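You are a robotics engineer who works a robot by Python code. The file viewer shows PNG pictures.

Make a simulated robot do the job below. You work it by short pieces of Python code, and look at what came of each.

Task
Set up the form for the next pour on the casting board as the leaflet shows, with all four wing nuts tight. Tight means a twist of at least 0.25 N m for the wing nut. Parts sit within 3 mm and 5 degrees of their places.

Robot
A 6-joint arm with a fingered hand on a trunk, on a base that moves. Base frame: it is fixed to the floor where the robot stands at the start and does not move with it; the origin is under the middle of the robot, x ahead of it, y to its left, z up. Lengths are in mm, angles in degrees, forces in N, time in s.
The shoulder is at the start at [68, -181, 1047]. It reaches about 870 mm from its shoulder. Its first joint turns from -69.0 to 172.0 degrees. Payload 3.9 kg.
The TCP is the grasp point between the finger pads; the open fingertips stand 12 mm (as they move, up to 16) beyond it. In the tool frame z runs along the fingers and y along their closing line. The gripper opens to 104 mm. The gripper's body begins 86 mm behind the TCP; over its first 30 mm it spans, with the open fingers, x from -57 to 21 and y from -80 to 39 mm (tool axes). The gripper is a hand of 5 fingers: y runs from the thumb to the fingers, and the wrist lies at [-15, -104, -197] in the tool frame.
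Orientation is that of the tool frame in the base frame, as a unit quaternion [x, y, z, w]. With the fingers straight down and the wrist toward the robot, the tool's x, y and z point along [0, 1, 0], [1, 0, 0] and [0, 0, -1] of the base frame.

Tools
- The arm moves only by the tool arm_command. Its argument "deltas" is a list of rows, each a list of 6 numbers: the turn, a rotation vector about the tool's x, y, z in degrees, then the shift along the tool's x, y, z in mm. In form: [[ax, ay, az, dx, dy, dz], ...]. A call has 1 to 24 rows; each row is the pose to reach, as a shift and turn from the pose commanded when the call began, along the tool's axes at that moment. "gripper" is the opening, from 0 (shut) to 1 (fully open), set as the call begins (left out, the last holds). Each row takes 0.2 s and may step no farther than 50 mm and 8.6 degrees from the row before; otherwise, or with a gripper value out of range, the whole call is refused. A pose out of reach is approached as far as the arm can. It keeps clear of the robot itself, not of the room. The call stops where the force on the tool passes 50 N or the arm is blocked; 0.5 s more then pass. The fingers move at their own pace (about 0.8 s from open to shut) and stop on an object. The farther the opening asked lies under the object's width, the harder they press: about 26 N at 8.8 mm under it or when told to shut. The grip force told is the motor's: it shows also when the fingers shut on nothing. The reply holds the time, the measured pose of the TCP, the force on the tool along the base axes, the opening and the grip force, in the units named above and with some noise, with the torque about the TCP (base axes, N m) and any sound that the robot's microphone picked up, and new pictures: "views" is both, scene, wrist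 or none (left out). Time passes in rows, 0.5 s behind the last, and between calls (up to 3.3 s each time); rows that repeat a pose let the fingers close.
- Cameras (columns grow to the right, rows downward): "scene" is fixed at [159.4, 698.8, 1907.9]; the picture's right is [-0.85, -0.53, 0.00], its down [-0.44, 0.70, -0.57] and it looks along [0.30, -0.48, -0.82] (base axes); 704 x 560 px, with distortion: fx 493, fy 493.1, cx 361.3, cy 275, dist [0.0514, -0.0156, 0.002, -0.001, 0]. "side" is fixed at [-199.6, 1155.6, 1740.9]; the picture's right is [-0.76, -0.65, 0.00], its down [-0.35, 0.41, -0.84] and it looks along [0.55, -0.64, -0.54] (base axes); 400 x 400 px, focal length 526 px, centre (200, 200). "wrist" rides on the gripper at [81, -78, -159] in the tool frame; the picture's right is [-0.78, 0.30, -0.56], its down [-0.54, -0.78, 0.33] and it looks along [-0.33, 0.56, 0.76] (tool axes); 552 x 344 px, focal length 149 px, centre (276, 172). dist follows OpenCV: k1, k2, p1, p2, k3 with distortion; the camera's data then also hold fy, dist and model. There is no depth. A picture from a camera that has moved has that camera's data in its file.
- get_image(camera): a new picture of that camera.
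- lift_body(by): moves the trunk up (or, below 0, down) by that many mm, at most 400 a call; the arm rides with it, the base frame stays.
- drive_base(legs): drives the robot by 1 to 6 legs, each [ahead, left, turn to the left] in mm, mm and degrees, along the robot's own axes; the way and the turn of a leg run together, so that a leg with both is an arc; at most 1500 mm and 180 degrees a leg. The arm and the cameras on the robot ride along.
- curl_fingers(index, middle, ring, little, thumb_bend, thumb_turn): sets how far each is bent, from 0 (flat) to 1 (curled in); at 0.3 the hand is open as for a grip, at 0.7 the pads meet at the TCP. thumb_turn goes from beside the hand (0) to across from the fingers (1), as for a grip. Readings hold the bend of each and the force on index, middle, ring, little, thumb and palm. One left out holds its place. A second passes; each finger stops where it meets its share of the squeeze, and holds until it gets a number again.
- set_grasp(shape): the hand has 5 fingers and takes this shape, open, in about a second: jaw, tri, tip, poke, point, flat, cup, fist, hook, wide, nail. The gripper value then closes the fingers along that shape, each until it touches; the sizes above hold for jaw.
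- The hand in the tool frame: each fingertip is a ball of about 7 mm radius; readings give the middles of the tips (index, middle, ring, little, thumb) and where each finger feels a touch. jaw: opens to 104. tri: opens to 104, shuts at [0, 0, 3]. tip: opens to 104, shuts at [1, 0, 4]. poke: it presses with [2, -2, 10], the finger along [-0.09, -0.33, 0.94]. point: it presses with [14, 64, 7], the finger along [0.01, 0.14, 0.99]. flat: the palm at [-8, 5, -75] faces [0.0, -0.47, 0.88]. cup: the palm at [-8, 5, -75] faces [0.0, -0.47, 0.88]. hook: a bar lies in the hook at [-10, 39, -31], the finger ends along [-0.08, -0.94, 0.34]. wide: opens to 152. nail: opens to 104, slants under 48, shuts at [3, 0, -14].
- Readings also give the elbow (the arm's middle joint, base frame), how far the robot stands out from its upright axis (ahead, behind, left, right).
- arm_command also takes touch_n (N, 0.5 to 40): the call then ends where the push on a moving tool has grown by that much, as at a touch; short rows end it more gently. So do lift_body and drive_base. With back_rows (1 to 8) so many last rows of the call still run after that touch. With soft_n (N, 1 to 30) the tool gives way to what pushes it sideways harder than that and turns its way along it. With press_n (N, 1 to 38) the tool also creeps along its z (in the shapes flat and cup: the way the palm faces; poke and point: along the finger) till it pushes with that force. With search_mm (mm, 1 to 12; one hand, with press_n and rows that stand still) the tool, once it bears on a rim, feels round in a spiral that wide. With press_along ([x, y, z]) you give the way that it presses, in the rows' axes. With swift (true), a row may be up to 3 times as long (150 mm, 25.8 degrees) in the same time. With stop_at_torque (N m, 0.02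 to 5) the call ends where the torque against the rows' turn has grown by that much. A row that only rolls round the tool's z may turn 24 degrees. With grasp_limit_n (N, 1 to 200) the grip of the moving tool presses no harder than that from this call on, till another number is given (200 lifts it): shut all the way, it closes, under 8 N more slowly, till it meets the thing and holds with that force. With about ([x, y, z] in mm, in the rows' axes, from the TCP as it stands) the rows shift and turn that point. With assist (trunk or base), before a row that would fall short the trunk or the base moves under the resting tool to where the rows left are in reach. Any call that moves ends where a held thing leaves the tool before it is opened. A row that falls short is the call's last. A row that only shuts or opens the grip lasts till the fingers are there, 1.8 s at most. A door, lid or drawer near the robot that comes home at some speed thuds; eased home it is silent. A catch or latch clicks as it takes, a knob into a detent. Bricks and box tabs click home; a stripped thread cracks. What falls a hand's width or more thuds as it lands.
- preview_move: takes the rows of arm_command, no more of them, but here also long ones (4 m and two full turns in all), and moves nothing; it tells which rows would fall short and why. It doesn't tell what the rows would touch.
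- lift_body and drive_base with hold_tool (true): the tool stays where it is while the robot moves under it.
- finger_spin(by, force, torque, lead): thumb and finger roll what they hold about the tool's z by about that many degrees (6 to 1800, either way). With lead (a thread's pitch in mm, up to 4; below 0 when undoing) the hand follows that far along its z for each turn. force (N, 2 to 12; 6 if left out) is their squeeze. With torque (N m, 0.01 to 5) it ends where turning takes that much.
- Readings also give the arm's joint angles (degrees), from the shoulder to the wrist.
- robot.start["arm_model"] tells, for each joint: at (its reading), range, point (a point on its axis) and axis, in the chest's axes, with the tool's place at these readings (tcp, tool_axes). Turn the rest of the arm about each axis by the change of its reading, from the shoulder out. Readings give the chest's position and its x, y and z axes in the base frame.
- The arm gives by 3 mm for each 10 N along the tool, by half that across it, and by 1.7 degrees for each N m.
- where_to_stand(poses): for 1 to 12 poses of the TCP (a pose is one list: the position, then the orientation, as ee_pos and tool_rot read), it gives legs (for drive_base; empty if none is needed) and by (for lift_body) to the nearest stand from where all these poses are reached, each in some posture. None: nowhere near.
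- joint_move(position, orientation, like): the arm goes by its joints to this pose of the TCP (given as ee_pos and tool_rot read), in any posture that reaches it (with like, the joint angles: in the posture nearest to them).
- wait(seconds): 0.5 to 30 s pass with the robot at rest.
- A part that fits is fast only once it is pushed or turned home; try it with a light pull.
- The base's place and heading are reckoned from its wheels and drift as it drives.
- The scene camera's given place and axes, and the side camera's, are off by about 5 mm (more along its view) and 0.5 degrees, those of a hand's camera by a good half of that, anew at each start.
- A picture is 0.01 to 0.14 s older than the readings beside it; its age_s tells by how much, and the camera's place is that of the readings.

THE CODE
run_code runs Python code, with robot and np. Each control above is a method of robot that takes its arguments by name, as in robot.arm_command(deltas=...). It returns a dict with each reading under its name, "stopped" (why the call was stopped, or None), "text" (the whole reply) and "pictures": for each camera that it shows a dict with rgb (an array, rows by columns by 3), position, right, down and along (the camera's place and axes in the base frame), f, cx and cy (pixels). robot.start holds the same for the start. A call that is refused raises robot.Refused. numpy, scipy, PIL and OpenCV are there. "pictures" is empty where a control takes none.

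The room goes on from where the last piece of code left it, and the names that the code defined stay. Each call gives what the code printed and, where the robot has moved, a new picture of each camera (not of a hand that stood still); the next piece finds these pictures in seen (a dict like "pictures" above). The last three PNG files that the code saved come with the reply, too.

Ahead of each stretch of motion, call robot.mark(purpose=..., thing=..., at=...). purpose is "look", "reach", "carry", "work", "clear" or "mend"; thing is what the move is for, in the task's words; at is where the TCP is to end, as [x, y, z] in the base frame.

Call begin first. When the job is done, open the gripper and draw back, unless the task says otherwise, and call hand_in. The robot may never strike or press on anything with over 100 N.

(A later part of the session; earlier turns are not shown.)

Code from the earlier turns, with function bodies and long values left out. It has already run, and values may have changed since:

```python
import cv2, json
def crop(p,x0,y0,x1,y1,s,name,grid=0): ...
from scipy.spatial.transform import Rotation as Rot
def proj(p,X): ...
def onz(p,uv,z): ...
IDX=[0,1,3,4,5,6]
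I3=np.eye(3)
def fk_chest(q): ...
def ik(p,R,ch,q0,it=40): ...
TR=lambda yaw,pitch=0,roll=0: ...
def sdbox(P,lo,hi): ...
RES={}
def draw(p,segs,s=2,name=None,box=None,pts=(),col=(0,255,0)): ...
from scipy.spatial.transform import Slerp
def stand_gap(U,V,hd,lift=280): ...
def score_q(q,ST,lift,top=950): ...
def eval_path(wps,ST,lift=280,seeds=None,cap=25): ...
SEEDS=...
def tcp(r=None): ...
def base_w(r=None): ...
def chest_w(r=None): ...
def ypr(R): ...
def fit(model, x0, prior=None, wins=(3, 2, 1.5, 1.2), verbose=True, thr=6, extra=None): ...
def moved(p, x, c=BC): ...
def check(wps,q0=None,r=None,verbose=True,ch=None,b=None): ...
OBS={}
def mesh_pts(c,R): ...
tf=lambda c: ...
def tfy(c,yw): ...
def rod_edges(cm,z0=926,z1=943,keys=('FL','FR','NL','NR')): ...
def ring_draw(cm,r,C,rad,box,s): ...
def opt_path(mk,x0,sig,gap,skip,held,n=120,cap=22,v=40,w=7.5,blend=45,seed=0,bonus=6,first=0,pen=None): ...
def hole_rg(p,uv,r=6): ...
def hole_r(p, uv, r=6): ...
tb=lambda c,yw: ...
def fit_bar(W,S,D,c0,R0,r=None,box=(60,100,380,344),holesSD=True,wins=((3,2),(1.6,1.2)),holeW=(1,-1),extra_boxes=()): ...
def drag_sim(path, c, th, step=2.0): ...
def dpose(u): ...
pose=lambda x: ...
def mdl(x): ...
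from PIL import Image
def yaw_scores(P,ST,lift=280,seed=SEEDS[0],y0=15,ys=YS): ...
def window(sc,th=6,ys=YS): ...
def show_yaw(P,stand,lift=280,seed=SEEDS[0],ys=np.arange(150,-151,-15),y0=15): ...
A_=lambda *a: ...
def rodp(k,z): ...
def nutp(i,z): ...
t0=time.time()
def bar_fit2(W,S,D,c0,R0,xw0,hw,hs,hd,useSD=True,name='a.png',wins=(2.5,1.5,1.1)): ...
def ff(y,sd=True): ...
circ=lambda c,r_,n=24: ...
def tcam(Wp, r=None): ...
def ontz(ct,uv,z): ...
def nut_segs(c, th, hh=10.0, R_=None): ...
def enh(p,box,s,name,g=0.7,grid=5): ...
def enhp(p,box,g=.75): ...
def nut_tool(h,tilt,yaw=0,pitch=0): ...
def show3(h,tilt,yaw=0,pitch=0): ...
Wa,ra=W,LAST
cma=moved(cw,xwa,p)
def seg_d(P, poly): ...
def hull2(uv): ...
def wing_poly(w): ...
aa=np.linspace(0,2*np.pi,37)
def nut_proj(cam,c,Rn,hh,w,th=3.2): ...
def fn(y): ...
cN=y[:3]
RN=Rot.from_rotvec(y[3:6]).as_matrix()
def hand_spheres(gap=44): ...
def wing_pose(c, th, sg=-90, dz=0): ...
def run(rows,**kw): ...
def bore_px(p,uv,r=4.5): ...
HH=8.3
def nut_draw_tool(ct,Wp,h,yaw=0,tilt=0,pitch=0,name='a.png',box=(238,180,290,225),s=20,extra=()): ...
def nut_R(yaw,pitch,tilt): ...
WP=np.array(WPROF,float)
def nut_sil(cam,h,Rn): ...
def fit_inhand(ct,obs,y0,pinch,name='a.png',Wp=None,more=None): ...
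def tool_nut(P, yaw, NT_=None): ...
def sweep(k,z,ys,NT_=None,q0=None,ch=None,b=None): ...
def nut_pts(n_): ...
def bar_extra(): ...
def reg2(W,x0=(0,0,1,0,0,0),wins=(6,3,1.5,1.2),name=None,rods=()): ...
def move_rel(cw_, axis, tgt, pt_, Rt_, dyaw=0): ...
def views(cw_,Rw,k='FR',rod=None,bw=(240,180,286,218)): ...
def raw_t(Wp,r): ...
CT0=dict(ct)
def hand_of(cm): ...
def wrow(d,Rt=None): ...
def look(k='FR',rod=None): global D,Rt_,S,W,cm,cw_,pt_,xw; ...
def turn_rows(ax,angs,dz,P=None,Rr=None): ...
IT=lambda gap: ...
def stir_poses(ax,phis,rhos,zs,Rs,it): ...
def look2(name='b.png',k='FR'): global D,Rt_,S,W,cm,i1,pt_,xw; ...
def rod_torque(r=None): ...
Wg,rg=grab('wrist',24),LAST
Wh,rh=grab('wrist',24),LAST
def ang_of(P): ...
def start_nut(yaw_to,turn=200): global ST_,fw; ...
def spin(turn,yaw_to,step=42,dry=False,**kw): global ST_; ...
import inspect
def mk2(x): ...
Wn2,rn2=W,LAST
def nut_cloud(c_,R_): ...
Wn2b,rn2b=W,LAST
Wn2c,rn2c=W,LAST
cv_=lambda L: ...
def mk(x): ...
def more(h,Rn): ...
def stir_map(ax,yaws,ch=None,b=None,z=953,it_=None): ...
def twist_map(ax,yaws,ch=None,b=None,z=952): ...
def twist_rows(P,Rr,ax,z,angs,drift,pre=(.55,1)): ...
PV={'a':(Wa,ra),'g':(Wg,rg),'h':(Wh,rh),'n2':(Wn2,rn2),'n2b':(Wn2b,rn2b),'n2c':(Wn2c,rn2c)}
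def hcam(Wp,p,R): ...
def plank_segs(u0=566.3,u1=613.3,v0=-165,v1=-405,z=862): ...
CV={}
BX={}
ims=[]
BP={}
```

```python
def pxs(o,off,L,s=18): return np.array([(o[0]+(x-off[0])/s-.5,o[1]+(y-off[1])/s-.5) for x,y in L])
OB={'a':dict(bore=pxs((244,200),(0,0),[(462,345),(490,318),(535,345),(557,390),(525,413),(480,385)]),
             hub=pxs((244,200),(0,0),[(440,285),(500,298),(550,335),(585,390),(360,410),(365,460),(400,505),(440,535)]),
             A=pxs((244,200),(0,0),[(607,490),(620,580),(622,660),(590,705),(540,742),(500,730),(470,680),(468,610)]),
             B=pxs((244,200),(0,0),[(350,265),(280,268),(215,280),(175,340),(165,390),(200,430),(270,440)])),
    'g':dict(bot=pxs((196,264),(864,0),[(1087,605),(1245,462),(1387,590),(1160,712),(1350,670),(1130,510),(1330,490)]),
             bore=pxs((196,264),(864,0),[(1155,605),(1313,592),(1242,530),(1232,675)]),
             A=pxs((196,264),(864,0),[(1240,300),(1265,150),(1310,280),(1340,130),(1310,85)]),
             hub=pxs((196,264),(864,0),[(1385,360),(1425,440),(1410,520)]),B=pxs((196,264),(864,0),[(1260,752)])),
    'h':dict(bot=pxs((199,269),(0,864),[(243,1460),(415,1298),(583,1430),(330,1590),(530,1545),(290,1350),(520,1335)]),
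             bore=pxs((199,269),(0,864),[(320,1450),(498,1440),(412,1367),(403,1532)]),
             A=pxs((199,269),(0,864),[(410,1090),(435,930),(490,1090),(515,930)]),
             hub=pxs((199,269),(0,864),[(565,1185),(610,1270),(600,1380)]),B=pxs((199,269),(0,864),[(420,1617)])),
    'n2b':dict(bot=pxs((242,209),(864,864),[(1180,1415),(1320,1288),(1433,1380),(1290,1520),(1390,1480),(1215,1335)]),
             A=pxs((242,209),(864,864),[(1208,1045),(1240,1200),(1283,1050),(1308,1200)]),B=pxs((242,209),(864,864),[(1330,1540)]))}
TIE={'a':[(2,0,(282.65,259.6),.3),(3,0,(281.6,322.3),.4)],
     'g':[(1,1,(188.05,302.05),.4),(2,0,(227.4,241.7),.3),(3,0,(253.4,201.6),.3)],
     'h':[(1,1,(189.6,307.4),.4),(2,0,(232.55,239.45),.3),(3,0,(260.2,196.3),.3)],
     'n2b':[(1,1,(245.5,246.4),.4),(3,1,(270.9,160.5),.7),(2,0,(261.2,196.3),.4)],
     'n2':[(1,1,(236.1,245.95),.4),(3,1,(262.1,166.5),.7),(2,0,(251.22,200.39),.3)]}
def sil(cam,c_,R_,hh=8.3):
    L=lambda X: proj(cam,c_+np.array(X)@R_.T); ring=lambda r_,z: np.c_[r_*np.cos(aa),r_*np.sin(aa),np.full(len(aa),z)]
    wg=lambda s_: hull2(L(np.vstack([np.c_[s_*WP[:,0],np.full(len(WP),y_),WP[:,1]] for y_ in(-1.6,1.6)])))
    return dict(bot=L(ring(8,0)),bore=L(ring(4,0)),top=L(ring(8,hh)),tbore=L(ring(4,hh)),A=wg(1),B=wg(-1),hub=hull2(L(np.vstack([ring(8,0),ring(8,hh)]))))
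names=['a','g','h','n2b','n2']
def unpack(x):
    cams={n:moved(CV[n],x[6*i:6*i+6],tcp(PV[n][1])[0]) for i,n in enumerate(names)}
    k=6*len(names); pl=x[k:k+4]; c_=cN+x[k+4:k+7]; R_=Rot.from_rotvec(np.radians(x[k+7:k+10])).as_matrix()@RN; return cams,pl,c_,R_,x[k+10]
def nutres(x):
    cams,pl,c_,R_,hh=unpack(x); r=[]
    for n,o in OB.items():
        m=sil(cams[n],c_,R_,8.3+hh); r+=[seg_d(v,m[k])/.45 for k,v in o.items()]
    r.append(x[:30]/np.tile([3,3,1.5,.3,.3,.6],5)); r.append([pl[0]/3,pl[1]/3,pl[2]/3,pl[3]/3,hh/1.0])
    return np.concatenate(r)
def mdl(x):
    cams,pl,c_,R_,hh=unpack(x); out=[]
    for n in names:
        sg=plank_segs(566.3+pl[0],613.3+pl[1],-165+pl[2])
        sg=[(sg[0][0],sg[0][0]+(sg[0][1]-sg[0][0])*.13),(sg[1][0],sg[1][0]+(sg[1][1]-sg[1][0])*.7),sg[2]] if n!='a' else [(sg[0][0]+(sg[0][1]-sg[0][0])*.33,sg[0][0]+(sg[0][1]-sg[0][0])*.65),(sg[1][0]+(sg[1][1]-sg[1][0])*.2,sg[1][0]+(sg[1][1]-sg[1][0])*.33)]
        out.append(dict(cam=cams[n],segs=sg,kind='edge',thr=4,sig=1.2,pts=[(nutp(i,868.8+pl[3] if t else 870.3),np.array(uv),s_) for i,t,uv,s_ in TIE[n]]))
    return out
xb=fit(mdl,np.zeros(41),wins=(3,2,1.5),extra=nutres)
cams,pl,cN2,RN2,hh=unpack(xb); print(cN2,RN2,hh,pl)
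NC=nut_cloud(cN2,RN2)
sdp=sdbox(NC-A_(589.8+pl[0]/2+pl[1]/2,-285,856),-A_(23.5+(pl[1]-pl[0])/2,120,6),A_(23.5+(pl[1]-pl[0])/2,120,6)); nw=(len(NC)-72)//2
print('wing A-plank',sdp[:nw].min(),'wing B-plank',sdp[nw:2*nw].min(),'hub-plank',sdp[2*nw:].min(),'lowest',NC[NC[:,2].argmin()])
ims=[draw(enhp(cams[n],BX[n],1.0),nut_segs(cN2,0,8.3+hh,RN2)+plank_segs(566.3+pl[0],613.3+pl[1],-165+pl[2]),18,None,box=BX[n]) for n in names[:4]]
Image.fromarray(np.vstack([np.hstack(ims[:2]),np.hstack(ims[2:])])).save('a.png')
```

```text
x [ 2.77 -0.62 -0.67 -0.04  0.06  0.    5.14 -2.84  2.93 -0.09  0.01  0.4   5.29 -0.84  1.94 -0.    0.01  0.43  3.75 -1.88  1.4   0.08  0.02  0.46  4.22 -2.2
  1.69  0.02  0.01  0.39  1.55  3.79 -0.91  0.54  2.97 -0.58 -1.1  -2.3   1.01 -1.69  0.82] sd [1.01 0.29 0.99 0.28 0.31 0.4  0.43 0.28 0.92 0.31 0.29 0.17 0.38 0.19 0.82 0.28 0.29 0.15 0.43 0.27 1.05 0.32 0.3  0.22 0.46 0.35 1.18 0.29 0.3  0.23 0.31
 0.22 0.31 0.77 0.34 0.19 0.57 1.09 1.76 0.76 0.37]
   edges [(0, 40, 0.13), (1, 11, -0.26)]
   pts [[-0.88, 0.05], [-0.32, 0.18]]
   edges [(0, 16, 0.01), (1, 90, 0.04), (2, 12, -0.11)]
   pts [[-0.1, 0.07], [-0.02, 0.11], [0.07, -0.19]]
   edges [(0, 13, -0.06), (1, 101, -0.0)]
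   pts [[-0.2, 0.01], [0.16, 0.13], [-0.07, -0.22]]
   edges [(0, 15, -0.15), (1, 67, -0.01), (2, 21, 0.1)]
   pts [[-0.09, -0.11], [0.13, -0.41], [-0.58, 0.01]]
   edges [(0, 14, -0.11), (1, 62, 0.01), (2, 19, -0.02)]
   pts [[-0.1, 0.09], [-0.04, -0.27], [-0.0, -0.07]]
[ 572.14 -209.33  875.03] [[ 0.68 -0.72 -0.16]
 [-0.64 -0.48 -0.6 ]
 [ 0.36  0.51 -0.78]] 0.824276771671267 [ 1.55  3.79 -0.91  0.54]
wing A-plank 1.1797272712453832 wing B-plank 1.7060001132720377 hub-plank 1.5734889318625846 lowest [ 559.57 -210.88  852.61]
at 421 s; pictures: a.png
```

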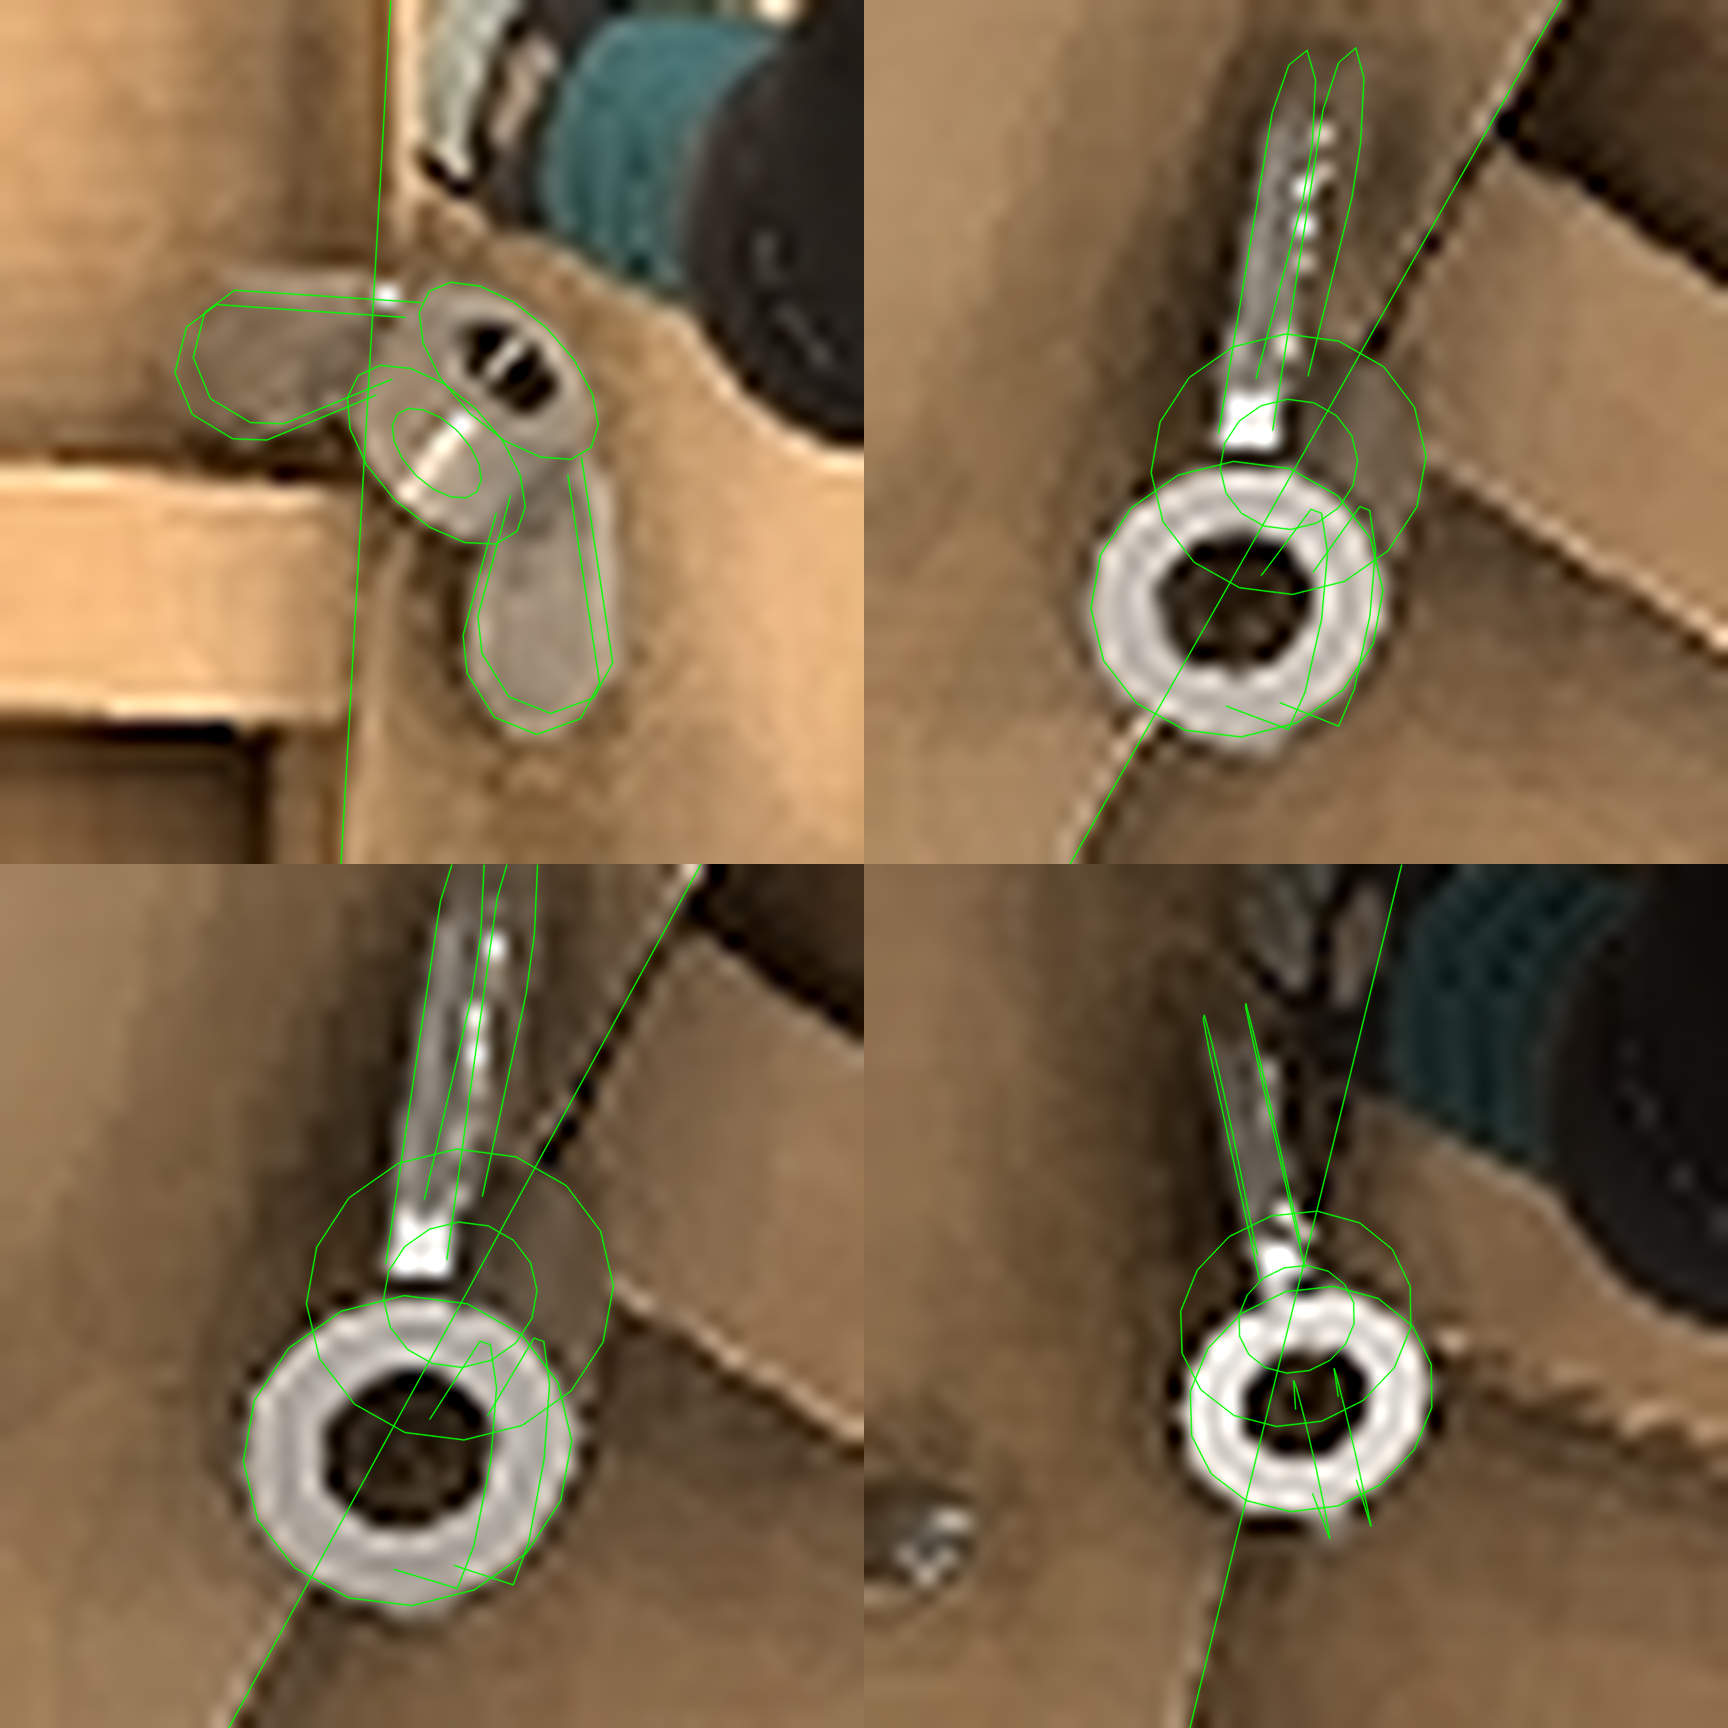

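```python
cN2=cN2-[0,0,.6]; HH2=9.0
for n,L in (('a',[(244,225.3),(262,226.3),(244,239.3),(262,239.3)]),('g',[(232,272),(226,288.5),(244,280),(244,299.5)])):
    print(n,[onz(cams[n],uv,858).round(1).tolist() for uv in L])
c_=cams['n2']; print([onz(c_,uv,858).round(1).tolist() for uv in [(324,245),(324,256),(290,165),(280,163)]])
OBS['plank']=(A_(592.5,-285.5,856),I3,[24.7,120,6])
for i in (1,2,3,4): OBS['peg%d'%i]=(nutp(i,865.6),I3,[3,3,3.6])
OBS['strip1']=(A_(497,-227,854),I3,[72,9,4]); OBS['strip2']=(A_(497,-345,854),I3,[72,9,4]); OBS.pop('n1',None)
WP2=np.array([(8,.8),(11,1.8),(19.6,12),(20.3,15.5),(18.8,19.2),(15.5,20.8),(12,19.8),(9.7,17.3),(6,9)])
def nut_cloud2(c_,R_,hub=True):
    P=[]; pr=np.r_[WP2,WP2[:1]]
    for s_ in(1,-1):
        for i in range(len(pr)-1):
            for u in np.linspace(0,1,6):
                r_,z=pr[i]+(pr[i+1]-pr[i])*u; P+=[[s_*r_,y_,z] for y_ in(-1.6,1.6)]
        P+=[[s_*r_,y_,z] for r_,z in((10,4),(10,7),(10,10),(12,6),(12,9),(12,12),(14,9),(14,12),(14,15),(16,12),(16,16)) for y_ in(-1.6,1.6)]
    if hub:
        for z in (0,3,6,9): P+=[[8*np.cos(a_),8*np.sin(a_),z] for a_ in np.linspace(0,2*np.pi,32,endpoint=False)]
    return np.array(c_)+np.array(P)@np.array(R_).T
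TIPI=A_(.9,13.3,4.2); TIPT=A_(0,-13.3,2.9); PC=(TIPI+TIPT)/2; dT=(TIPI-TIPT)/np.linalg.norm(TIPI-TIPT)
def align(a_,b_):
    w=np.cross(a_,b_); return Rot.from_rotvec(w/np.linalg.norm(w)*np.arctan2(np.linalg.norm(w),a_@b_)).as_matrix()
def pinch_pose(P,d,lean):
    # line of the tips along d through P; lean>0 tips the hand toward its camera side
    R=TR(np.degrees(np.arctan2(d[1],d[0]))); R=align(R@dT,d)@R; R=Rot.from_rotvec(-np.radians(lean)*d).as_matrix()@R
    return P-R@PC,R
def hub_pick(psi,lean,h=4.0,c_=None,R_=None):
    c_=cN2 if c_ is None else c_; R_=RN2 if R_ is None else R_
    d=R_@A_(np.cos(np.radians(psi)),np.sin(np.radians(psi)),0); return pinch_pose(c_+R_[:,2]*h,d,lean)
def hs2(gap):
    C,rad=hand_spheres(gap); rad=rad.copy(); rad[0]=7; rad[1]=7.8; i=np.where((np.abs(C[:,0])<1e-6)&(C[:,2]>2.9)&(C[:,1]<0))[0]; rad[i]=7; return C,rad
def clr_obs(p,R,gap,keys=None):
    C,rad=hs2(gap); P=p+C@R.T; out={}
    for k,(c,Rb,h) in OBS.items():
        d_=sdbox((P-c)@Rb,-np.array(h),np.array(h))-rad; out[k]=(round(float(d_.min()),1),C[d_.argmin()].round().astype(int).tolist())
    return sorted(out.items(),key=lambda kv:kv[1][0])
WN=nut_cloud2(cN2,RN2,False)
for psi in (-35,-40,-45):
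  for lean in (-15,-25,-30,-35):
    p,R=hub_pick(psi,lean); C,rad=hs2(12.6); dd=np.linalg.norm((p+C@R.T)[:,None]-WN[None],axis=2)-rad[:,None]
    print(psi,lean,'z',R[:,2].round(2),'wing',dd.min().round(1),C[dd.min(1).argmin()].round(),clr_obs(p,R,24)[:3])
```

```text
a [[541.6, -217.3, 858.0], [567.7, -216.6, 858.0], [543.7, -233.4, 858.0], [569.0, -232.6, 858.0]]
g [[563.6, -233.6, 858.0], [560.0, -217.7, 858.0], [544.5, -233.5, 858.0], [532.9, -217.7, 858.0]]
[[424.0, -237.8, 858.0], [422.5, -219.8, 858.0], [533.9, -357.7, 858.0], [556.7, -349.0, 858.0]]
-35 -15 z [ 0.11  0.24 -0.96] wing -1.4 [ 0. 13.  4.] [('plank', (2.7, [0, 19, 4])), ('strip1', (10.3, [0, -20, 3])), ('peg1', (12.2, [0, 19, 4]))]
-35 -25 z [ 0.15  0.39 -0.91] wing -1.3 [ 0. 13.  4.] [('plank', (2.6, [0, 19, 4])), ('peg2', (7.3, [-26, 30, -24])), ('strip1', (10.4, [0, -20, 3]))]
-35 -30 z [ 0.17  0.47 -0.87] wing -1.3 [ 0. 13.  4.] [('plank', (2.5, [0, 19, 4])), ('peg2', (4.0, [-26, 30, -24])), ('strip1', (10.4, [0, -20, 3]))]
-35 -35 z [ 0.19  0.54 -0.82] wing -1.3 [ 0. 13.  4.] [('peg2', (0.7, [-26, 30, -24])), ('plank', (2.4, [0, 19, 4])), ('strip1', (10.5, [0, -20, 3]))]
-40 -15 z [ 0.05  0.25 -0.97] wing -0.5 [ 0. 13.  4.] [('plank', (1.7, [0, 19, 4])), ('strip1', (10.3, [0, -20, 3])), ('peg1', (10.8, [0, 19, 4]))]
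-40 -25 z [ 0.08  0.41 -0.91] wing -0.5 [ 0. 13.  4.] [('plank', (1.6, [0, 19, 4])), ('peg2', (5.8, [-26, 30, -24])), ('strip1', (10.4, [0, -20, 3]))]
-40 -30 z [ 0.1   0.49 -0.87] wing -0.5 [ 0. 13.  4.] [('plank', (1.5, [0, 19, 4])), ('peg2', (2.5, [-26, 30, -24])), ('strip1', (10.4, [0, -20, 3]))]
-40 -35 z [ 0.11  0.56 -0.82] wing -0.4 [ 0. 13.  4.] [('peg2', (-0.9, [-26, 30, -24])), ('plank', (1.4, [0, 19, 4])), ('strip1', (10.5, [0, -20, 3]))]
-45 -15 z [-0.02  0.26 -0.97] wing 0.3 [ 0. 13.  4.] [('plank', (0.7, [0, 19, 4])), ('peg1', (9.5, [0, 19, 4])), ('strip1', (10.5, [0, -20, 3]))]
-45 -25 z [ 0.    0.42 -0.91] wing 0.4 [ 0. 13.  4.] [('plank', (0.5, [0, 19, 4])), ('peg2', (4.3, [-26, 30, -24])), ('peg1', (9.5, [0, 19, 4]))]
-45 -30 z [ 0.02  0.5  -0.87] wing 0.4 [ 0. 13.  4.] [('plank', (0.4, [0, 19, 4])), ('peg2', (1.0, [-26, 30, -24])), ('peg1', (9.5, [0, 19, 4]))]
-45 -35 z [ 0.03  0.57 -0.82] wing 0.4 [ 0. 13.  4.] [('peg2', (-2.4, [-26, 30, -24])), ('plank', (0.4, [0, 19, 4])), ('peg1', (9.5, [0, 19, 4]))]
at 421 s; pictures: none, as the robot has not moved
```

```python
OBS['strip1']=(A_(495,-226.5,854),I3,[73,9,4]); OBS['strip2']=(A_(495,-352,854),I3,[73,9,4])
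Pp,Rp1=hub_pick(-39,-28); Rtn=Rp1.T@RN2; ctn=Rp1.T@(cN2-Pp); print(Pp,ypr(Rp1),ctn,Rtn)
ch=chest_w(); bs=base_w()
for sd in SEEDS:
    q,e=ik(Pp,Rp1,ch,sd); print('pick',q[IDX].round(0),round(e,1),score_q(q[None],np.array([bs]),280)[0].round(0))
HN=nut_cloud2(ctn,Rtn)
def set_pose(u,v,zs,yaw,lean,gam):
    d=A_(np.cos(np.radians(yaw))*np.cos(np.radians(gam)),np.sin(np.radians(yaw))*np.cos(np.radians(gam)),-np.sin(np.radians(gam)))
    p,R=pinch_pose(A_(u,v,zs+9),d,lean); p=p+[0,0,zs-(p+HN@R.T)[:,2].min()]; return p,R
res=[]
for (u,v,zs) in [(592,-225,862),(592,-285,862),(535,-170,850),(490,-165,850),(450,-165,850),(500,-290,850),(460,-290,850),(660,-170,850),(660,-250,850),(720,-170,850)]:
    for yaw in range(-180,180,15):
        best=None
        for lean in (70,65,60,55,50,45):
            p,R=set_pose(u,v,zs,yaw,lean,6); C,rad=hs2(13); P=p+C@R.T; far=np.linalg.norm(C-PC,axis=1)>22; ok=True
            for k,(c,Rb,h) in OBS.items():
                d_=sdbox((P-c)@Rb,-np.array(h),np.array(h))-rad
                big=np.linalg.norm(C,axis=1)>90
                if d_[far].min()<4 or d_[big].min()<10: ok=False;break
            if not ok: continue
            for sd in SEEDS[:3]:
                q,e=ik(p,R,ch,sd,30)
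                if e<1 and q[5]<0:
                    s_=score_q(q[None],np.array([bs]),280)[0]
                    if s_.min()>5 and (best is None or s_.min()>best[-1].min()): best=(lean,np.degrees(np.arccos((R@Rtn)[2,2])).round(0),q[IDX].round(0),s_.round(0))
            if best: break
        if best and best[0]>=55: print((u,v),yaw,*best)
```

```text
[ 571.04 -213.73  874.21] [-15.08  27.87   0.99] [ 4.11 -0.04  1.93] [[-0.23 -0.33 -0.91]
 [ 0.81 -0.58  0.01]
 [-0.54 -0.74  0.4 ]]
pick [-26.  65.  81.  70. -16.  42.] 0.0 [ 40. 117.  22.   8.]
pick [-26.  65.  81.  70. -16.  42.] 0.0 [ 40. 117.  22.   8.]
pick [-26.  65.  81.  70. -16.  42.] 0.0 [ 40. 117.  22.   8.]
pick [-26.  65.  81.  70. -16.  42.] 0.0 [ 40. 117.  22.   8.]
at 421 s; pictures: none, as the robot has not moved
```

```python
for gam in (-10,0,6,12):
  for lean in (45,50,55,60,65):
    p,R=set_pose(535,-170,850,90,lean,gam); C,rad=hs2(13); P=p+C@R.T; h=P[:,2]-rad-850
    far=np.linalg.norm(C-PC,axis=1)>22; big=np.linalg.norm(C,axis=1)>90
    print(gam,lean,'tilt',np.degrees(np.arccos((R@Rtn)[2,2])).round(0),'tips',h[~far].min().round(1),'links',h[far&~big].min().round(1),C[far&~big][h[far&~big].argmin()].round(),'body',h[big].min().round(1),C[big][h[big].argmin()])
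```

```text
-10 45 tilt 69.0 tips 2.6 links 6.7 [  0. -21.  -8.] body 30.3 [  84.  -83. -166.]
-10 50 tilt 64.0 tips 1.5 links 5.0 [  0. -21.  -8.] body 13.7 [  84.  -83. -166.]
-10 55 tilt 60.0 tips 0.3 links 3.1 [  0. -21.  -8.] body -3.2 [  84.  -83. -166.]
-10 60 tilt 55.0 tips -0.4 links 1.6 [  0. -21.  -8.] body -20.0 [  84.  -83. -166.]
-10 65 tilt 50.0 tips -0.7 links 0.5 [  0. -21.  -8.] body -36.3 [  84.  -83. -166.]
0 45 tilt 69.0 tips 2.7 links 8.2 [  0. -21.  -8.] body 43.6 [  84.  -83. -166.]
0 50 tilt 64.0 tips 1.8 links 6.6 [  0. -21.  -8.] body 27.0 [  84.  -83. -166.]
0 55 tilt 59.0 tips 1.8 links 5.9 [  0. -21.  -8.] body 10.9 [  84.  -83. -166.]
0 60 tilt 54.0 tips 1.7 links 5.1 [  0. -21.  -8.] body -5.4 [  84.  -83. -166.]
0 65 tilt 49.0 tips 1.6 links 4.1 [  0. -21.  -8.] body -21.8 [  84.  -83. -166.]
6 45 tilt 69.0 tips 1.2 links 5.3 [ 2. 20. -5.] body 51.3 [  84.  -83. -166.]
6 50 tilt 64.0 tips 1.3 links 4.7 [ 2. 20. -5.] body 35.7 [  84.  -83. -166.]
6 55 tilt 59.0 tips 1.2 links 3.9 [ 2. 20. -5.] body 19.7 [  84.  -83. -166.]
6 60 tilt 54.0 tips 1.1 links 3.1 [ 2. 20. -5.] body 3.5 [  84.  -83. -166.]
6 65 tilt 49.0 tips 1.0 links 2.2 [ 2. 20. -5.] body -12.9 [  84.  -83. -166.]
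12 45 tilt 69.0 tips -0.2 links 3.1 [ 2. 20. -5.] body 58.5 [  5. -27. -95.]
12 50 tilt 64.0 tips -0.2 links 2.5 [ 2. 20. -5.] body 43.9 [  84.  -83. -166.]
12 55 tilt 59.0 tips -0.2 links 1.8 [ 2. 20. -5.] body 28.1 [  84.  -83. -166.]
12 60 tilt 55.0 tips -0.3 links 1.0 [ 2. 20. -5.] body 12.2 [  84.  -83. -166.]
12 65 tilt 50.0 tips -0.4 links 0.1 [ 2. 20. -5.] body -3.9 [  84.  -83. -166.]
at 421 s; pictures: none, as the robot has not moved
```

```python
for (u,v,zs) in [(592,-225,862),(592,-285,862),(535,-170,850),(490,-165,850),(450,-165,850),(500,-290,850),(460,-290,850),(660,-170,850),(660,-250,850),(720,-170,850)]:
    for yaw in range(-180,180,15):
        best=None
        for lean in (75,70,65,60,55):
            p,R=set_pose(u,v,zs,yaw,lean,2); C,rad=hs2(13); P=p+C@R.T; far=np.linalg.norm(C-PC,axis=1)>22; ok=True
            for k,(c,Rb,h) in OBS.items():
                d_=sdbox((P-c)@Rb,-np.array(h),np.array(h))-rad
                big=np.linalg.norm(C,axis=1)>90
                if d_[far].min()<2 or d_[big].min()<10: ok=False;break
            if not ok: continue
            for sd in SEEDS[:3]:
                q,e=ik(p,R,ch,sd,30)
                if e<1:
                    s_=score_q(q[None],np.array([bs]),280)[0]
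                    if s_.min()>0 and (best is None or s_.min()>best[-1].min()): best=(lean,np.degrees(np.arccos((R@Rtn)[2,2])).round(0),q[IDX].round(0),s_.round(0))
            if best: break
        if best: print((u,v),yaw,*best)
```

```text
(535, -170) 60 60 54.0 [ -33.   55.   78. -111.  -16.  104.] [ 33. 106.  10.   8.]
(535, -170) 75 70 44.0 [ -31.   57.   72. -150.  -29.  133.] [ 14. 108.  11.  21.]
(490, -165) 60 55 59.0 [-43.  59.  86. -96. -20.  97.] [ 23. 110.  29.  12.]
(490, -165) 75 65 49.0 [ -42.   61.   79. -136.  -29.  126.] [ 24. 113.  30.  21.]
(490, -165) 90 70 44.0 [-38.  46.  77.  10.  38. -46.] [28. 91. 22. 30.]
(490, -165) 105 70 44.0 [-27.  46.  56. -14.  61. -32.] [39. 89.  4. 53.]
(450, -165) 30 55 59.0 [-35.  32.  99. -50. -43.  37.] [31. 64. 41. 35.]
(450, -165) 45 55 59.0 [-44.  44.  96. -64. -31.  57.] [22. 90. 48. 23.]
(450, -165) 60 55 59.0 [-51.  59.  90. -93. -26.  94.] [ 15. 111.  48.  18.]
(450, -165) 75 70 44.0 [ -47.   57.   81. -131.  -37.  115.] [ 19. 109.  53.  29.]
(450, -165) 90 70 44.0 [-46.  47.  85.  20.  38. -56.] [20. 96. 42. 30.]
(450, -165) 105 70 44.0 [-37.  48.  66.  -6.  58. -38.] [29. 93. 24. 50.]
(450, -165) 120 70 44.0 [-22.  47.  43. -26.  81. -32.] [28. 89.  2. 73.]
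(500, -290) 15 70 44.0 [-24.  37.  75. -58. -49.  47.] [42. 69.  4. 41.]
(500, -290) 30 65 49.0 [-35.  47.  77. -66. -37.  65.] [31. 92. 18. 29.]
(500, -290) 45 65 49.0 [-42.  56.  72. -94. -31.  98.] [ 24. 108.  27.  23.]
(500, -290) 60 65 49.0 [ -44.   63.   66. -124.  -35.  128.] [ 22. 115.  29.  27.]
(500, -290) 75 70 44.0 [-39.  50.  68.  30.  41. -52.] [27. 98. 28. 33.]
(500, -290) 90 70 44.0 [-23.  47.  37.  -4.  67. -32.] [22. 89. 17. 59.]
(460, -290) 0 60 54.0 [-25.  36.  85. -40. -64.  42.] [41. 68.  5. 56.]
(460, -290) 15 70 44.0 [-31.  37.  81. -59. -53.  50.] [35. 72. 24. 45.]
(460, -290) 30 65 49.0 [-43.  48.  82. -67. -42.  69.] [23. 96. 38. 34.]
(460, -290) 45 65 49.0 [-50.  57.  77. -90. -37.  96.] [ 16. 108.  47.  29.]
(460, -290) 60 65 49.0 [ -52.   63.   70. -116.  -40.  122.] [ 14. 115.  49.  32.]
(460, -290) 75 70 44.0 [ -46.   62.   59. -144.  -51.  138.] [ 20. 113.  43.  43.]
(460, -290) 90 70 44.0 [-36.  48.  50.   6.  63. -39.] [30. 95. 18. 55.]
at 421 s; pictures: none, as the robot has not moved
```

```python
NCf=nut_cloud2(cN2,RN2)
def nut_gap(p,R,gap,cloud=None):
    C,rad=hs2(gap); dd=np.linalg.norm((p+C@R.T)[:,None]-(NCf if cloud is None else cloud)[None],axis=2)-rad[:,None]; return dd.min().round(1),C[dd.min(1).argmin()].round().tolist()
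for dz in (25,20,15,10,5,0): print(dz,nut_gap(Pp+[0,0,dz],Rp1,24),clr_obs(Pp+[0,0,dz],Rp1,24)[:2])
qp,e=ik(Pp,Rp1,ch,SEEDS[0])
for (u,v,yaw,lean) in [(470,-290,22,68),(475,-295,25,66),(480,-295,20,68),(465,-300,18,70)]:
    ps,Rs=set_pose(u,v,850,yaw,lean,2); print((u,v,yaw,lean),'tilt',np.degrees(np.arccos((Rs@Rtn)[2,2])).round(0),clr_obs(ps,Rs,13)[:3])
    for ym in (-35,-15,5):
        pm,Rm=pinch_pose(A_(525,-255,915),A_(np.cos(np.radians(ym)),np.sin(np.radians(ym)),0),18)
        w_=[(Pp,Rp1),(Pp+[0,0,25],Rp1),(pm,Rm),(ps+[0,0,20],Rs),(ps,Rs)]
        qs=check(w_,q0=qp); print('     max step',np.abs(np.diff(qs,axis=0)).max().round(0))
```

```text
62. -43.  61.]
     max step 25.0
  UNREACHED [ 550.47 -231.78  907.79] 5.626483364660612 [-51.  85.   0.  74. -45.   0. 161.]
  UNREACHED [ 545.32 -236.3   909.93] 16.39289238318381 [-53.  83.   0.  83.  -7. -10. 117.]
  UNREACHED [ 540.18 -240.81  912.08] 40.47010671579478 [-59.  89.   0.  87.  -6. -14. 117.]
  UNREACHED [ 535.04 -245.32  914.22] 79.25829400426873 [-60.  90.   0.  94.   5. -18. 102.]
  UNREACHED [ 529.9  -249.84  916.37] 74.2385583482237 [-60.  90.   0.  96.   1. -23. 102.]
  UNREACHED [ 524.75 -254.35  918.51] 66.98195718235276 [-61.  91.   0.  97.  -2. -28. 102.]
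  UNREACHED [ 519.07 -258.56  914.28] 50.83488038535365 [-61.  89.   0.  97.  -9. -33. 102.]
  UNREACHED [ 513.39 -262.78  910.05] 33.52172775765077 [-62.  88.   0.  97. -14. -39. 102.]
  UNREACHED [ 507.7  -266.99  905.83] 10.119959407933274 [-65.  89.   0.  97. -18. -46. 102.]
  UNREACHED [ 502.02 -271.21  901.6 ] 3.242962752532306 [-66.  88.   0.  97. -21. -50.  99.]
  UNREACHED [ 496.33 -275.42  897.37] 70.4261865457592 [-66.  93.   0.  97. -23. -56. 104.]
  UNREACHED [ 490.65 -279.64  893.14] 241.96017380190867 [-66.  86.   0. 104. -31. -61.  95.]
  UNREACHED [ 484.96 -283.85  888.92] 276.2915387433665 [-66.  86.   0. 105. -34. -67.  94.]
  UNREACHED [ 479.28 -288.07  884.69] 298.33827342966555 [-66.  86.   0. 105. -38. -72.  92.]
  UNREACHED [ 473.6  -292.28  880.46] 315.7917246128748 [-66.  88.   0. 105. -40. -78.  91.]
  UNREACHED [ 473.6  -292.28  860.46] 332.52539085169025 [-66.  92.   0. 103. -37. -81.  97.]
  check: joint margin 0, self 198 mm, room 45 mm, |q6| 0 end q [-66.  92. 103. -37. -81.  97.]
     max step 44.0
(480, -295, 20, 68) tilt 46.0 [('table', (1.8, [0, 14, 4])), ('strip1', (5.7, [6, 34, -37])), ('strip2', (36.1, [0, -14, 3]))]
  UNREACHED [ 555.77 -227.27  905.65] 2.7250855031282186 [-51.  85.   0.  88.  13. -18. 119.]
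  UNREACHED [ 550.68 -231.78  907.79] 12.454639746521043 [-45.  80.   0.  94.  24. -31. 102.]
  UNREACHED [ 545.59 -236.29  909.93] 5.793304674341994 [-47.  84.   0.  96.  22. -37. 107.]
  UNREACHED [ 518.09 -260.15  912.63] 15.868754229038265 [-66. 108.   0. 101.  25. -59. 122.]
  UNREACHED [ 514.52 -263.06  909.68] 39.58721566904995 [-66. 108.   0. 101.  21. -62. 122.]
  UNREACHED [ 510.95 -265.96  906.74] 61.933409543981156 [-66. 109.   0. 101.  17. -64. 121.]
  UNREACHED [ 507.38 -268.87  903.8 ] 83.3863424449183 [-66. 109.   0. 102.  13. -66. 120.]
  UNREACHED [ 503.81 -271.77  900.86] 104.20790348030529 [-66. 109.   0. 102.  10. -69. 119.]
  UNREACHED [ 500.24 -274.68  897.92] 124.54561975491933 [-66. 109.   0. 102.   6. -71. 117.]
  UNREACHED [ 496.67 -277.58  894.98] 144.4795428671795 [-66. 108.   0. 102.   2. -74. 115.]
  UNREACHED [ 493.1  -280.49  892.03] 164.04835908287984 [-66. 108.   0. 102.  -2. -76. 113.]
  UNREACHED [ 489.52 -283.4   889.09] 183.41125578544353 [-66. 107.   0. 102.  -7. -78. 111.]
  UNREACHED [ 485.95 -286.3   886.15] 217.01441329083974 [-66. 104.   0. 102. -12. -81. 106.]
  UNREACHED [ 482.38 -289.21  883.21] 254.07427214478093 [-66. 101.   0. 103. -19. -82. 101.]
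  UNREACHED [ 478.81 -292.11  880.27] 277.20263124687324 [-66.  99.   0. 103. -24. -84.  98.]
  UNREACHED [ 478.81 -292.11  860.27] 279.4271500225642 [-66. 106.   0. 100. -19. -86. 107.]
  check: joint margin 0, self 198 mm, room 45 mm, |q6| 10 end q [-66. 106. 100. -19. -86. 107.]
     max step 26.0
  UNREACHED [ 553.77 -228.94  906.45] 4.264995489016349 [-52.  84.   0.  85.   2. -13. 123.]
  UNREACHED [ 548.01 -234.02  908.86] 29.815020521356576 [-48.  82.   0.  93.  20. -24.  98.]
  UNREACHED [ 542.26 -239.09  911.27] 52.832443232350776 [-48.  83.   0.  96.  19. -30.  97.]
  UNREACHED [ 536.5  -244.16  913.69] 37.353850901391944 [-43.  78.   0.  98.  19. -42.  89.]
  UNREACHED [ 530.75 -249.23  916.1 ] 12.592418959736186 [-34.  69.   0.  99.  17. -53.  76.]
  check: joint margin 14, self 159 mm, room 31 mm, |q6| 10 end q [-32.  41.  79. -59. -47.  54.]
     max step 25.0
  UNREACHED [ 550.47 -231.78  907.79] 5.626483364660612 [-51.  85.   0.  74. -45.   0. 161.]
  UNREACHED [ 545.32 -236.3   909.93] 16.39289238318381 [-53.  83.   0.  83.  -7. -10. 117.]
  UNREACHED [ 540.18 -240.81  912.08] 40.47010671579478 [-59.  89.   0.  87.  -6. -14. 117.]
  UNREACHED [ 535.04 -245.32  914.22] 79.25829400426873 [-60.  90.   0.  94.   5. -18. 102.]
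  UNREACHED [ 529.9  -249.84  916.37] 74.2385583482237 [-60.  90.   0.  96.   1. -23. 102.]
  UNREACHED [ 524.75 -254.35  918.51] 66.98195718235276 [-61.  91.   0.  97.  -2. -28. 102.]
  UNREACHED [ 519.65 -258.54  914.26] 46.61390550269373 [-61.  89.   0.  97.  -8. -34. 102.]
  UNREACHED [ 514.54 -262.74  910.01] 33.579492249535235 [-52.  78.   0.  99.  -7. -42.  83.]
  check: joint margin 5, self 159 mm, room 37 mm, |q6| 0 end q [-32.  41.  79. -59. -47.  54.]
     max step 44.0
(465, -300, 18, 70) tilt 44.0 [('table', (1.7, [0, 14, 4])), ('strip1', (4.9, [6, 34, -52])), ('strip2', (31.6, [0, -14, 3]))]
  UNREACHED [ 555.77 -227.27  905.65] 2.7250855031282186 [-51.  85.   0.  88.  13. -18. 119.]
  UNREACHED [ 550.68 -231.78  907.79] 12.454639746521043 [-45.  80.   0.  94.  24. -31. 102.]
  UNREACHED [ 545.59 -236.29  909.93] 5.793304674341994 [-47.  84.   0.  96.  22. -37. 107.]
  UNREACHED [ 515.79 -260.91  912.59] 16.076611492628466 [-66. 107.   0. 101.  25. -60. 122.]
  UNREACHED [ 511.08 -264.19  909.64] 40.24472585872354 [-66. 108.   0. 102.  22. -62. 122.]
  UNREACHED [ 506.36 -267.47  906.68] 63.17072591410841 [-66. 109.   0. 102.  18. -65. 121.]
  UNREACHED [ 501.64 -270.76  903.72] 85.30780316815292 [-66. 109.   0. 102.  14. -68. 120.]
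  UNREACHED [ 496.92 -274.04  900.76] 106.9038555480823 [-66. 109.   0. 103.  11. -70. 119.]
  UNREACHED [ 492.2  -277.32  897.8 ] 128.09897526383244 [-66. 109.   0. 103.   7. -73. 117.]
  UNREACHED [ 487.48 -280.6   894.85] 148.96991386791896 [-66. 108.   0. 103.   3. -76. 115.]
  UNREACHED [ 482.77 -283.89  891.89] 169.55582440717117 [-66. 108.   0. 103.  -1. -79. 113.]
  UNREACHED [ 478.05 -287.17  888.93] 190.12201850677283 [-66. 107.   0. 103.  -5. -82. 111.]
  UNREACHED [ 473.33 -290.45  885.97] 228.7956931781015 [-66. 104.   0. 104. -11. -84. 106.]
  UNREACHED [ 468.61 -293.73  883.01] 253.63998173367733 [-66. 102.   0. 104. -16. -86. 102.]
  UNREACHED [ 463.89 -297.02  880.06] 277.2842359462977 [-66. 100.   0. 104. -22. -88.  99.]
  UNREACHED [ 463.89 -297.02  860.06] 284.175143760339 [-66. 107.   0. 101. -16. -90. 107.]
  check: joint margin 0, self 198 mm, room 45 mm, |q6| 10 end q [-66. 107. 101. -16. -90. 107.]
     max step 26.0
  UNREACHED [ 553.77 -228.94  906.45] 4.264995489016349 [-52.  84.   0.  85.   2. -13. 123.]
  UNREACHED [ 548.01 -234.02  908.86] 29.815020521356576 [-48.  82.   0.  93.  20. -24.  98.]
  UNREACHED [ 542.26 -239.09  911.27] 52.832443232350776 [-48.  83.   0.  96.  19. -30.  97.]
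  UNREACHED [ 536.5  -244.16  913.69] 37.353850901391944 [-43.  78.   0.  98.  19. -42.  89.]
  UNREACHED [ 530.75 -249.23  916.1 ] 12.592418959736186 [-34.  69.   0.  99.  17. -53.  76.]
  check: joint margin 14, self 154 mm, room 35 mm, |q6| 10 end q [-33.  40.  79. -61. -50.  54.]
     max step 25.0
  UNREACHED [ 550.47 -231.78  907.79] 5.626483364660612 [-51.  85.   0.  74. -45.   0. 161.]
  UNREACHED [ 545.32 -236.3   909.93] 16.39289238318381 [-53.  83.   0.  83.  -7. -10. 117.]
  UNREACHED [ 540.18 -240.81  912.08] 40.47010671579478 [-59.  89.   0.  87.  -6. -14. 117.]
  UNREACHED [ 535.04 -245.32  914.22] 79.25829400426873 [-60.  90.   0.  94.   5. -18. 102.]
  UNREACHED [ 529.9  -249.84  916.37] 74.2385583482237 [-60.  90.   0.  96.   1. -23. 102.]
  UNREACHED [ 524.75 -254.35  918.51] 66.98195718235276 [-61.  91.   0.  97.  -2. -28. 102.]
  UNREACHED [ 517.99 -259.09  914.24] 47.57193072722236 [-61.  89.   0.  98.  -8. -35. 102.]
  UNREACHED [ 511.23 -263.83  909.96] 24.42064709661719 [-59.  85.   0.  98. -10. -45.  95.]
  check: joint margin 5, self 154 mm, room 43 mm, |q6| 0 end q [-33.  40.  79. -61. -50.  54.]
     max step 44.0
at 421 s; pictures: none, as the robot has not moved
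```

```python
def fkw(q,ch=None):
    ch=chest_w() if ch is None else ch; P,Rr,_,_=fk_chest(q); return ch[0]+ch[1]@P,ch[1]@Rr
ps,Rs=set_pose(475,-295,850,24,67,2)
qa,e=ik(Pp+[0,0,25],Rp1,ch,qp); qb,e2=ik(ps+[0,0,20],Rs,ch,SEEDS[0]); print(qa[IDX].round(0),e,qb[IDX].round(0),e2)
for t in np.linspace(0,1,11):
    q=qa+(qb-qa)*t; p,R=fkw(q); print(p.round(0),ypr(R).round(0),'z',R[:,2].round(2),score_q(q[None],np.array([bs]),280)[0].round(0),clr_obs(p,R,13)[0])
```

```text
[-35.  73.  85.  63. -10.  57.] 0.0 [-39.  47.  85. -57. -47.  58.] 0.0
[ 571. -214.  899.] [-15.  28.   1.] z [ 0.1   0.46 -0.88] [ 31. 122.  35.   2.] ('peg1', (24.7, [0, 14, 4]))
[ 554. -227.  879.] [-10.  19.  -0.] z [ 0.06  0.31 -0.95] [ 31. 120.  31.   5.] ('plank', (6.3, [0, 14, 4]))
[ 538. -242.  862.] [-5.  9. -1.] z [ 0.03  0.16 -0.99] [ 30. 118.  27.   9.] ('strip1', (-2.0, [0, -14, 3]))
[ 525. -258.  849.] [-1. -0. -1.] z [ 0.02 -0.   -1.  ] [ 30. 116.  23.  13.] ('table', (-11.1, [0, 14, 4]))
[ 513. -273.  841.] [  3. -10.  -1.] z [ 0.03 -0.17 -0.99] [ 29. 114.  19.  17.] ('table', (-19.1, [0, 14, 4]))
[ 504. -286.  838.] [  6. -19.  -1.] z [ 0.06 -0.33 -0.94] [ 29. 112.  15.  20.] ('table', (-22.4, [0, 14, 4]))
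[ 497. -297.  839.] [ 10. -29.  -1.] z [ 0.11 -0.47 -0.87] [ 29. 109.  12.  24.] ('table', (-21.0, [0, 14, 4]))
[ 491. -304.  845.] [ 13. -39.  -1.] z [ 0.17 -0.6  -0.78] [ 28. 106.  11.  28.] ('table', (-15.3, [0, 14, 4]))
[ 485. -306.  854.] [ 17. -48.  -1.] z [ 0.24 -0.71 -0.67] [ 28. 102.  14.  31.] ('table', (-5.8, [0, 14, 4]))
[ 480. -302.  866.] [ 20. -58.  -2.] z [ 0.32 -0.78 -0.53] [27. 97. 19. 35.] ('table', (6.9, [0, 14, 4]))
[ 474. -292.  880.] [ 24. -67.  -2.] z [ 0.41 -0.83 -0.39] [27. 93. 27. 39.] ('table', (21.8, [0, 14, 4]))
at 421 s; pictures: none, as the robot has not moved
```

```python
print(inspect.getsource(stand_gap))
import time,itertools
STs=np.array([s_ for s_ in itertools.product(range(-120,61,30),range(-200,281,40),range(-40,61,10))],float)
g_=np.array([np.min(stand_gap(s_)) for s_ in STs]); STs=STs[g_>25]; print(len(STs))
def turn_path(ps,Rs):
    Rm=Slerp([0,1],Rot.from_matrix([Rp1,Rs]))(.5).as_matrix()
    return [(Pp+[0,0,25],Rp1),(Pp,Rp1),(Pp+[0,0,25],Rp1),((Pp+ps)/2*[1,1,0]+[0,0,905],Rm),(ps+[0,0,22],Rs),(ps,Rs)]
t0=time.time(); RES={}
for opt in [(475,-295,24,67),(480,-290,45,65),(490,-165,75,68),(490,-290,70,68)]:
    ps,Rs=set_pose(opt[0],opt[1],850,opt[2],opt[3],2)
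    sc,q0_,q1_=eval_path(turn_path(ps,Rs),STs,seeds=SEEDS[:2],cap=40); s_=sc.max(1); RES[opt]=s_
    print(opt,clr_obs(ps,Rs,13)[:3],round(time.time()-t0))
    for i in np.argsort(-s_)[:8]: print('   ',STs[i],s_[i].round(0),q0_[i,sc[i].argmax()][IDX].round(0),q1_[i,sc[i].argmax()][IDX].round(0))
```

```text
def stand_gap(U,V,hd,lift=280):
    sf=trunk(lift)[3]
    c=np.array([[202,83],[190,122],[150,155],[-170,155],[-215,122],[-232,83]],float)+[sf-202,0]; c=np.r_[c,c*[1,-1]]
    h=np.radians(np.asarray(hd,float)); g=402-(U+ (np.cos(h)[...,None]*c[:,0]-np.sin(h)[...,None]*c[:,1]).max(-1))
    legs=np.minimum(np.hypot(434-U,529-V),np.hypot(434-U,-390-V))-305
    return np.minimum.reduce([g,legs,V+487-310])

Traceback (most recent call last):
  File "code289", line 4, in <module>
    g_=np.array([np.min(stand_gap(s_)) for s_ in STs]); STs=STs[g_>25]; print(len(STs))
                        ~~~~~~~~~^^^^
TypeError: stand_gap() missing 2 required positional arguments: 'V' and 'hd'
at 421 s; pictures: none, as the robot has not moved
```

```python
STs=np.array([s_ for s_ in itertools.product(range(-150,91,30),range(-160,281,40),range(-40,61,10))],float)
STs=STs[stand_gap(STs[:,0],STs[:,1],STs[:,2])>60]; print(len(STs),stand_gap(-27,153.8,27.6))
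def turn_path(ps,Rs):
    Rm=Slerp([0,1],Rot.from_matrix([Rp1,Rs]))(.5).as_matrix()
    return [(Pp+[0,0,25],Rp1),(Pp,Rp1),(Pp+[0,0,25],Rp1),((Pp+ps)/2*[1,1,0]+[0,0,905],Rm),(ps+[0,0,22],Rs),(ps,Rs)]
t0=time.time(); RES={}
for opt in [(475,-295,24,67),(480,-290,45,65),(490,-165,75,68)]:
    ps,Rs=set_pose(opt[0],opt[1],850,opt[2],opt[3],2)
    sc,q0_,q1_=eval_path(turn_path(ps,Rs),STs,seeds=SEEDS[:2],cap=40); s_=sc.max(1); RES[opt]=s_
    print(opt,clr_obs(ps,Rs,13)[:3],round(time.time()-t0))
    for i in np.argsort(-s_)[:8]: print('   ',STs[i],s_[i].round(0),q0_[i,sc[i].argmax()][IDX].round(0),q1_[i,sc[i].argmax()][IDX].round(0))
```

```text
990 252.84040051916287
(475, -295, 24, 67) [('table', (1.8, [0, 14, 4])), ('strip1', (5.7, [6, 34, -37])), ('strip2', (35.2, [0, -14, 3]))] 0
    [ 90. 160.  10.] 22.0 [-19.  57.  99.  56. -31.  41.] [-33.  35.  87. -76. -34.  53.]
    [30. 80. 20.] 22.0 [-22.  55. 100.  38. -31.  62.] [-30.  27.  90. -69. -42.  40.]
    [  0. 120.  20.] 22.0 [-15.  56.  91.  53. -31.  47.] [-27.  33.  84. -66. -39.  45.]
    [60. 40. 20.] 22.0 [-25.  51. 108.  27. -35.  70.] [-32.  20.  95. -74. -44.  37.]
    [-60.  40.  30.] 22.0 [-16.  56.  89.  40. -31.  64.] [-23.  29.  84. -61. -48.  38.]
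    [-30. 200.  20.] 22.0 [ -3.  58.  71.  78. -35.  18.] [-25.  43.  71. -70. -32.  61.]
    [-90.  80.  30.] 22.0 [ -9.  57.  79.  55. -31.  48.] [-21.  35.  77. -59. -44.  43.]
    [ 60. 200.  10.] 22.0 [ -9.  56.  87.  68. -36.  25.] [-29.  40.  80. -77. -30.  59.]
(480, -290, 45, 65) [('table', (1.9, [0, 14, 4])), ('strip1', (4.6, [6, 34, -37])), ('strip2', (36.0, [0, -14, 3]))] 1
    [-60.  40.  30.] 22.0 [-16.  56.  89.  40. -31.  64.] [-34.  42.  83. -76. -31.  62.]
    [-60.   0.  30.] 22.0 [-11.  49.  92.  33. -37.  65.] [-30.  36.  86. -72. -30.  50.]
    [-60. -80.  30.] 22.0 [ -2.  35.  94.  22. -49.  62.] [-22.  22.  89. -69. -31.  30.]
    [-60. -40.  30.] 21.0 [ -7.  43.  94.  28. -44.  64.] [-26.  29.  88. -70. -30.  39.]
    [-150.    0.   40.] 21.0 [ -9.  57.  75.  47. -30.  60.] [-29.  44.  75. -67. -32.  61.]
    [-90. -80.  30.] 21.0 [  5.  34.  87.  24. -49.  56.] [-17.  23.  84. -67. -29.  28.]
    [60. 40. 20.] 21.0 [-25.  51. 108.  27. -35.  70.] [-41.  36.  94. -88. -29.  61.]
    [30. 80. 20.] 20.0 [-22.  55. 100.  38. -31.  62.] [-39.  43.  88. -89. -28.  71.]
(490, -165, 75, 68) [('table', (1.8, [0, 14, 4])), ('board', (2.4, [6, 34, -52])), ('strip1', (18.3, [3, -41, -52]))] 1
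    [  0. 200. -10.] 22.0 [ 42.  18.  47.  46. -58.  -7.] [   5.   24.   82.   92.  -42. -150.]
    [-60. 120.   0.] 22.0 [ 37.  19.  54.  40. -55.   6.] [   3.   21.   86.   79.  -31. -138.]
    [  0. 160. -10.] 22.0 [ 37.  15.  57.  40. -60.  -0.] [   3.   19.   87.   83.  -40. -145.]
    [ 30. 200. -10.] 22.0 [ 34.  21.  60.  47. -61.  -2.] [  -1.   27.   87.   94.  -39. -149.]
    [ 30. 160. -10.] 22.0 [ 29.  17.  68.  41. -62.   3.] [  -3.   22.   93.   85.  -38. -144.]
    [ 90. 120. -10.] 22.0 [ 15.  17.  90.  38. -65.  12.] [ -15.   20.  105.   81.  -34. -141.]
    [ 90. 160. -10.] 22.0 [ 17.  22.  85.  44. -64.   9.] [ -14.   28.  101.   92.  -33. -146.]
    [ 60. 160. -10.] 22.0 [ 23.  19.  77.  43. -63.   6.] [  -8.   25.   97.   88.  -36. -144.]
at 421 s; pictures: none, as the robot has not moved
```

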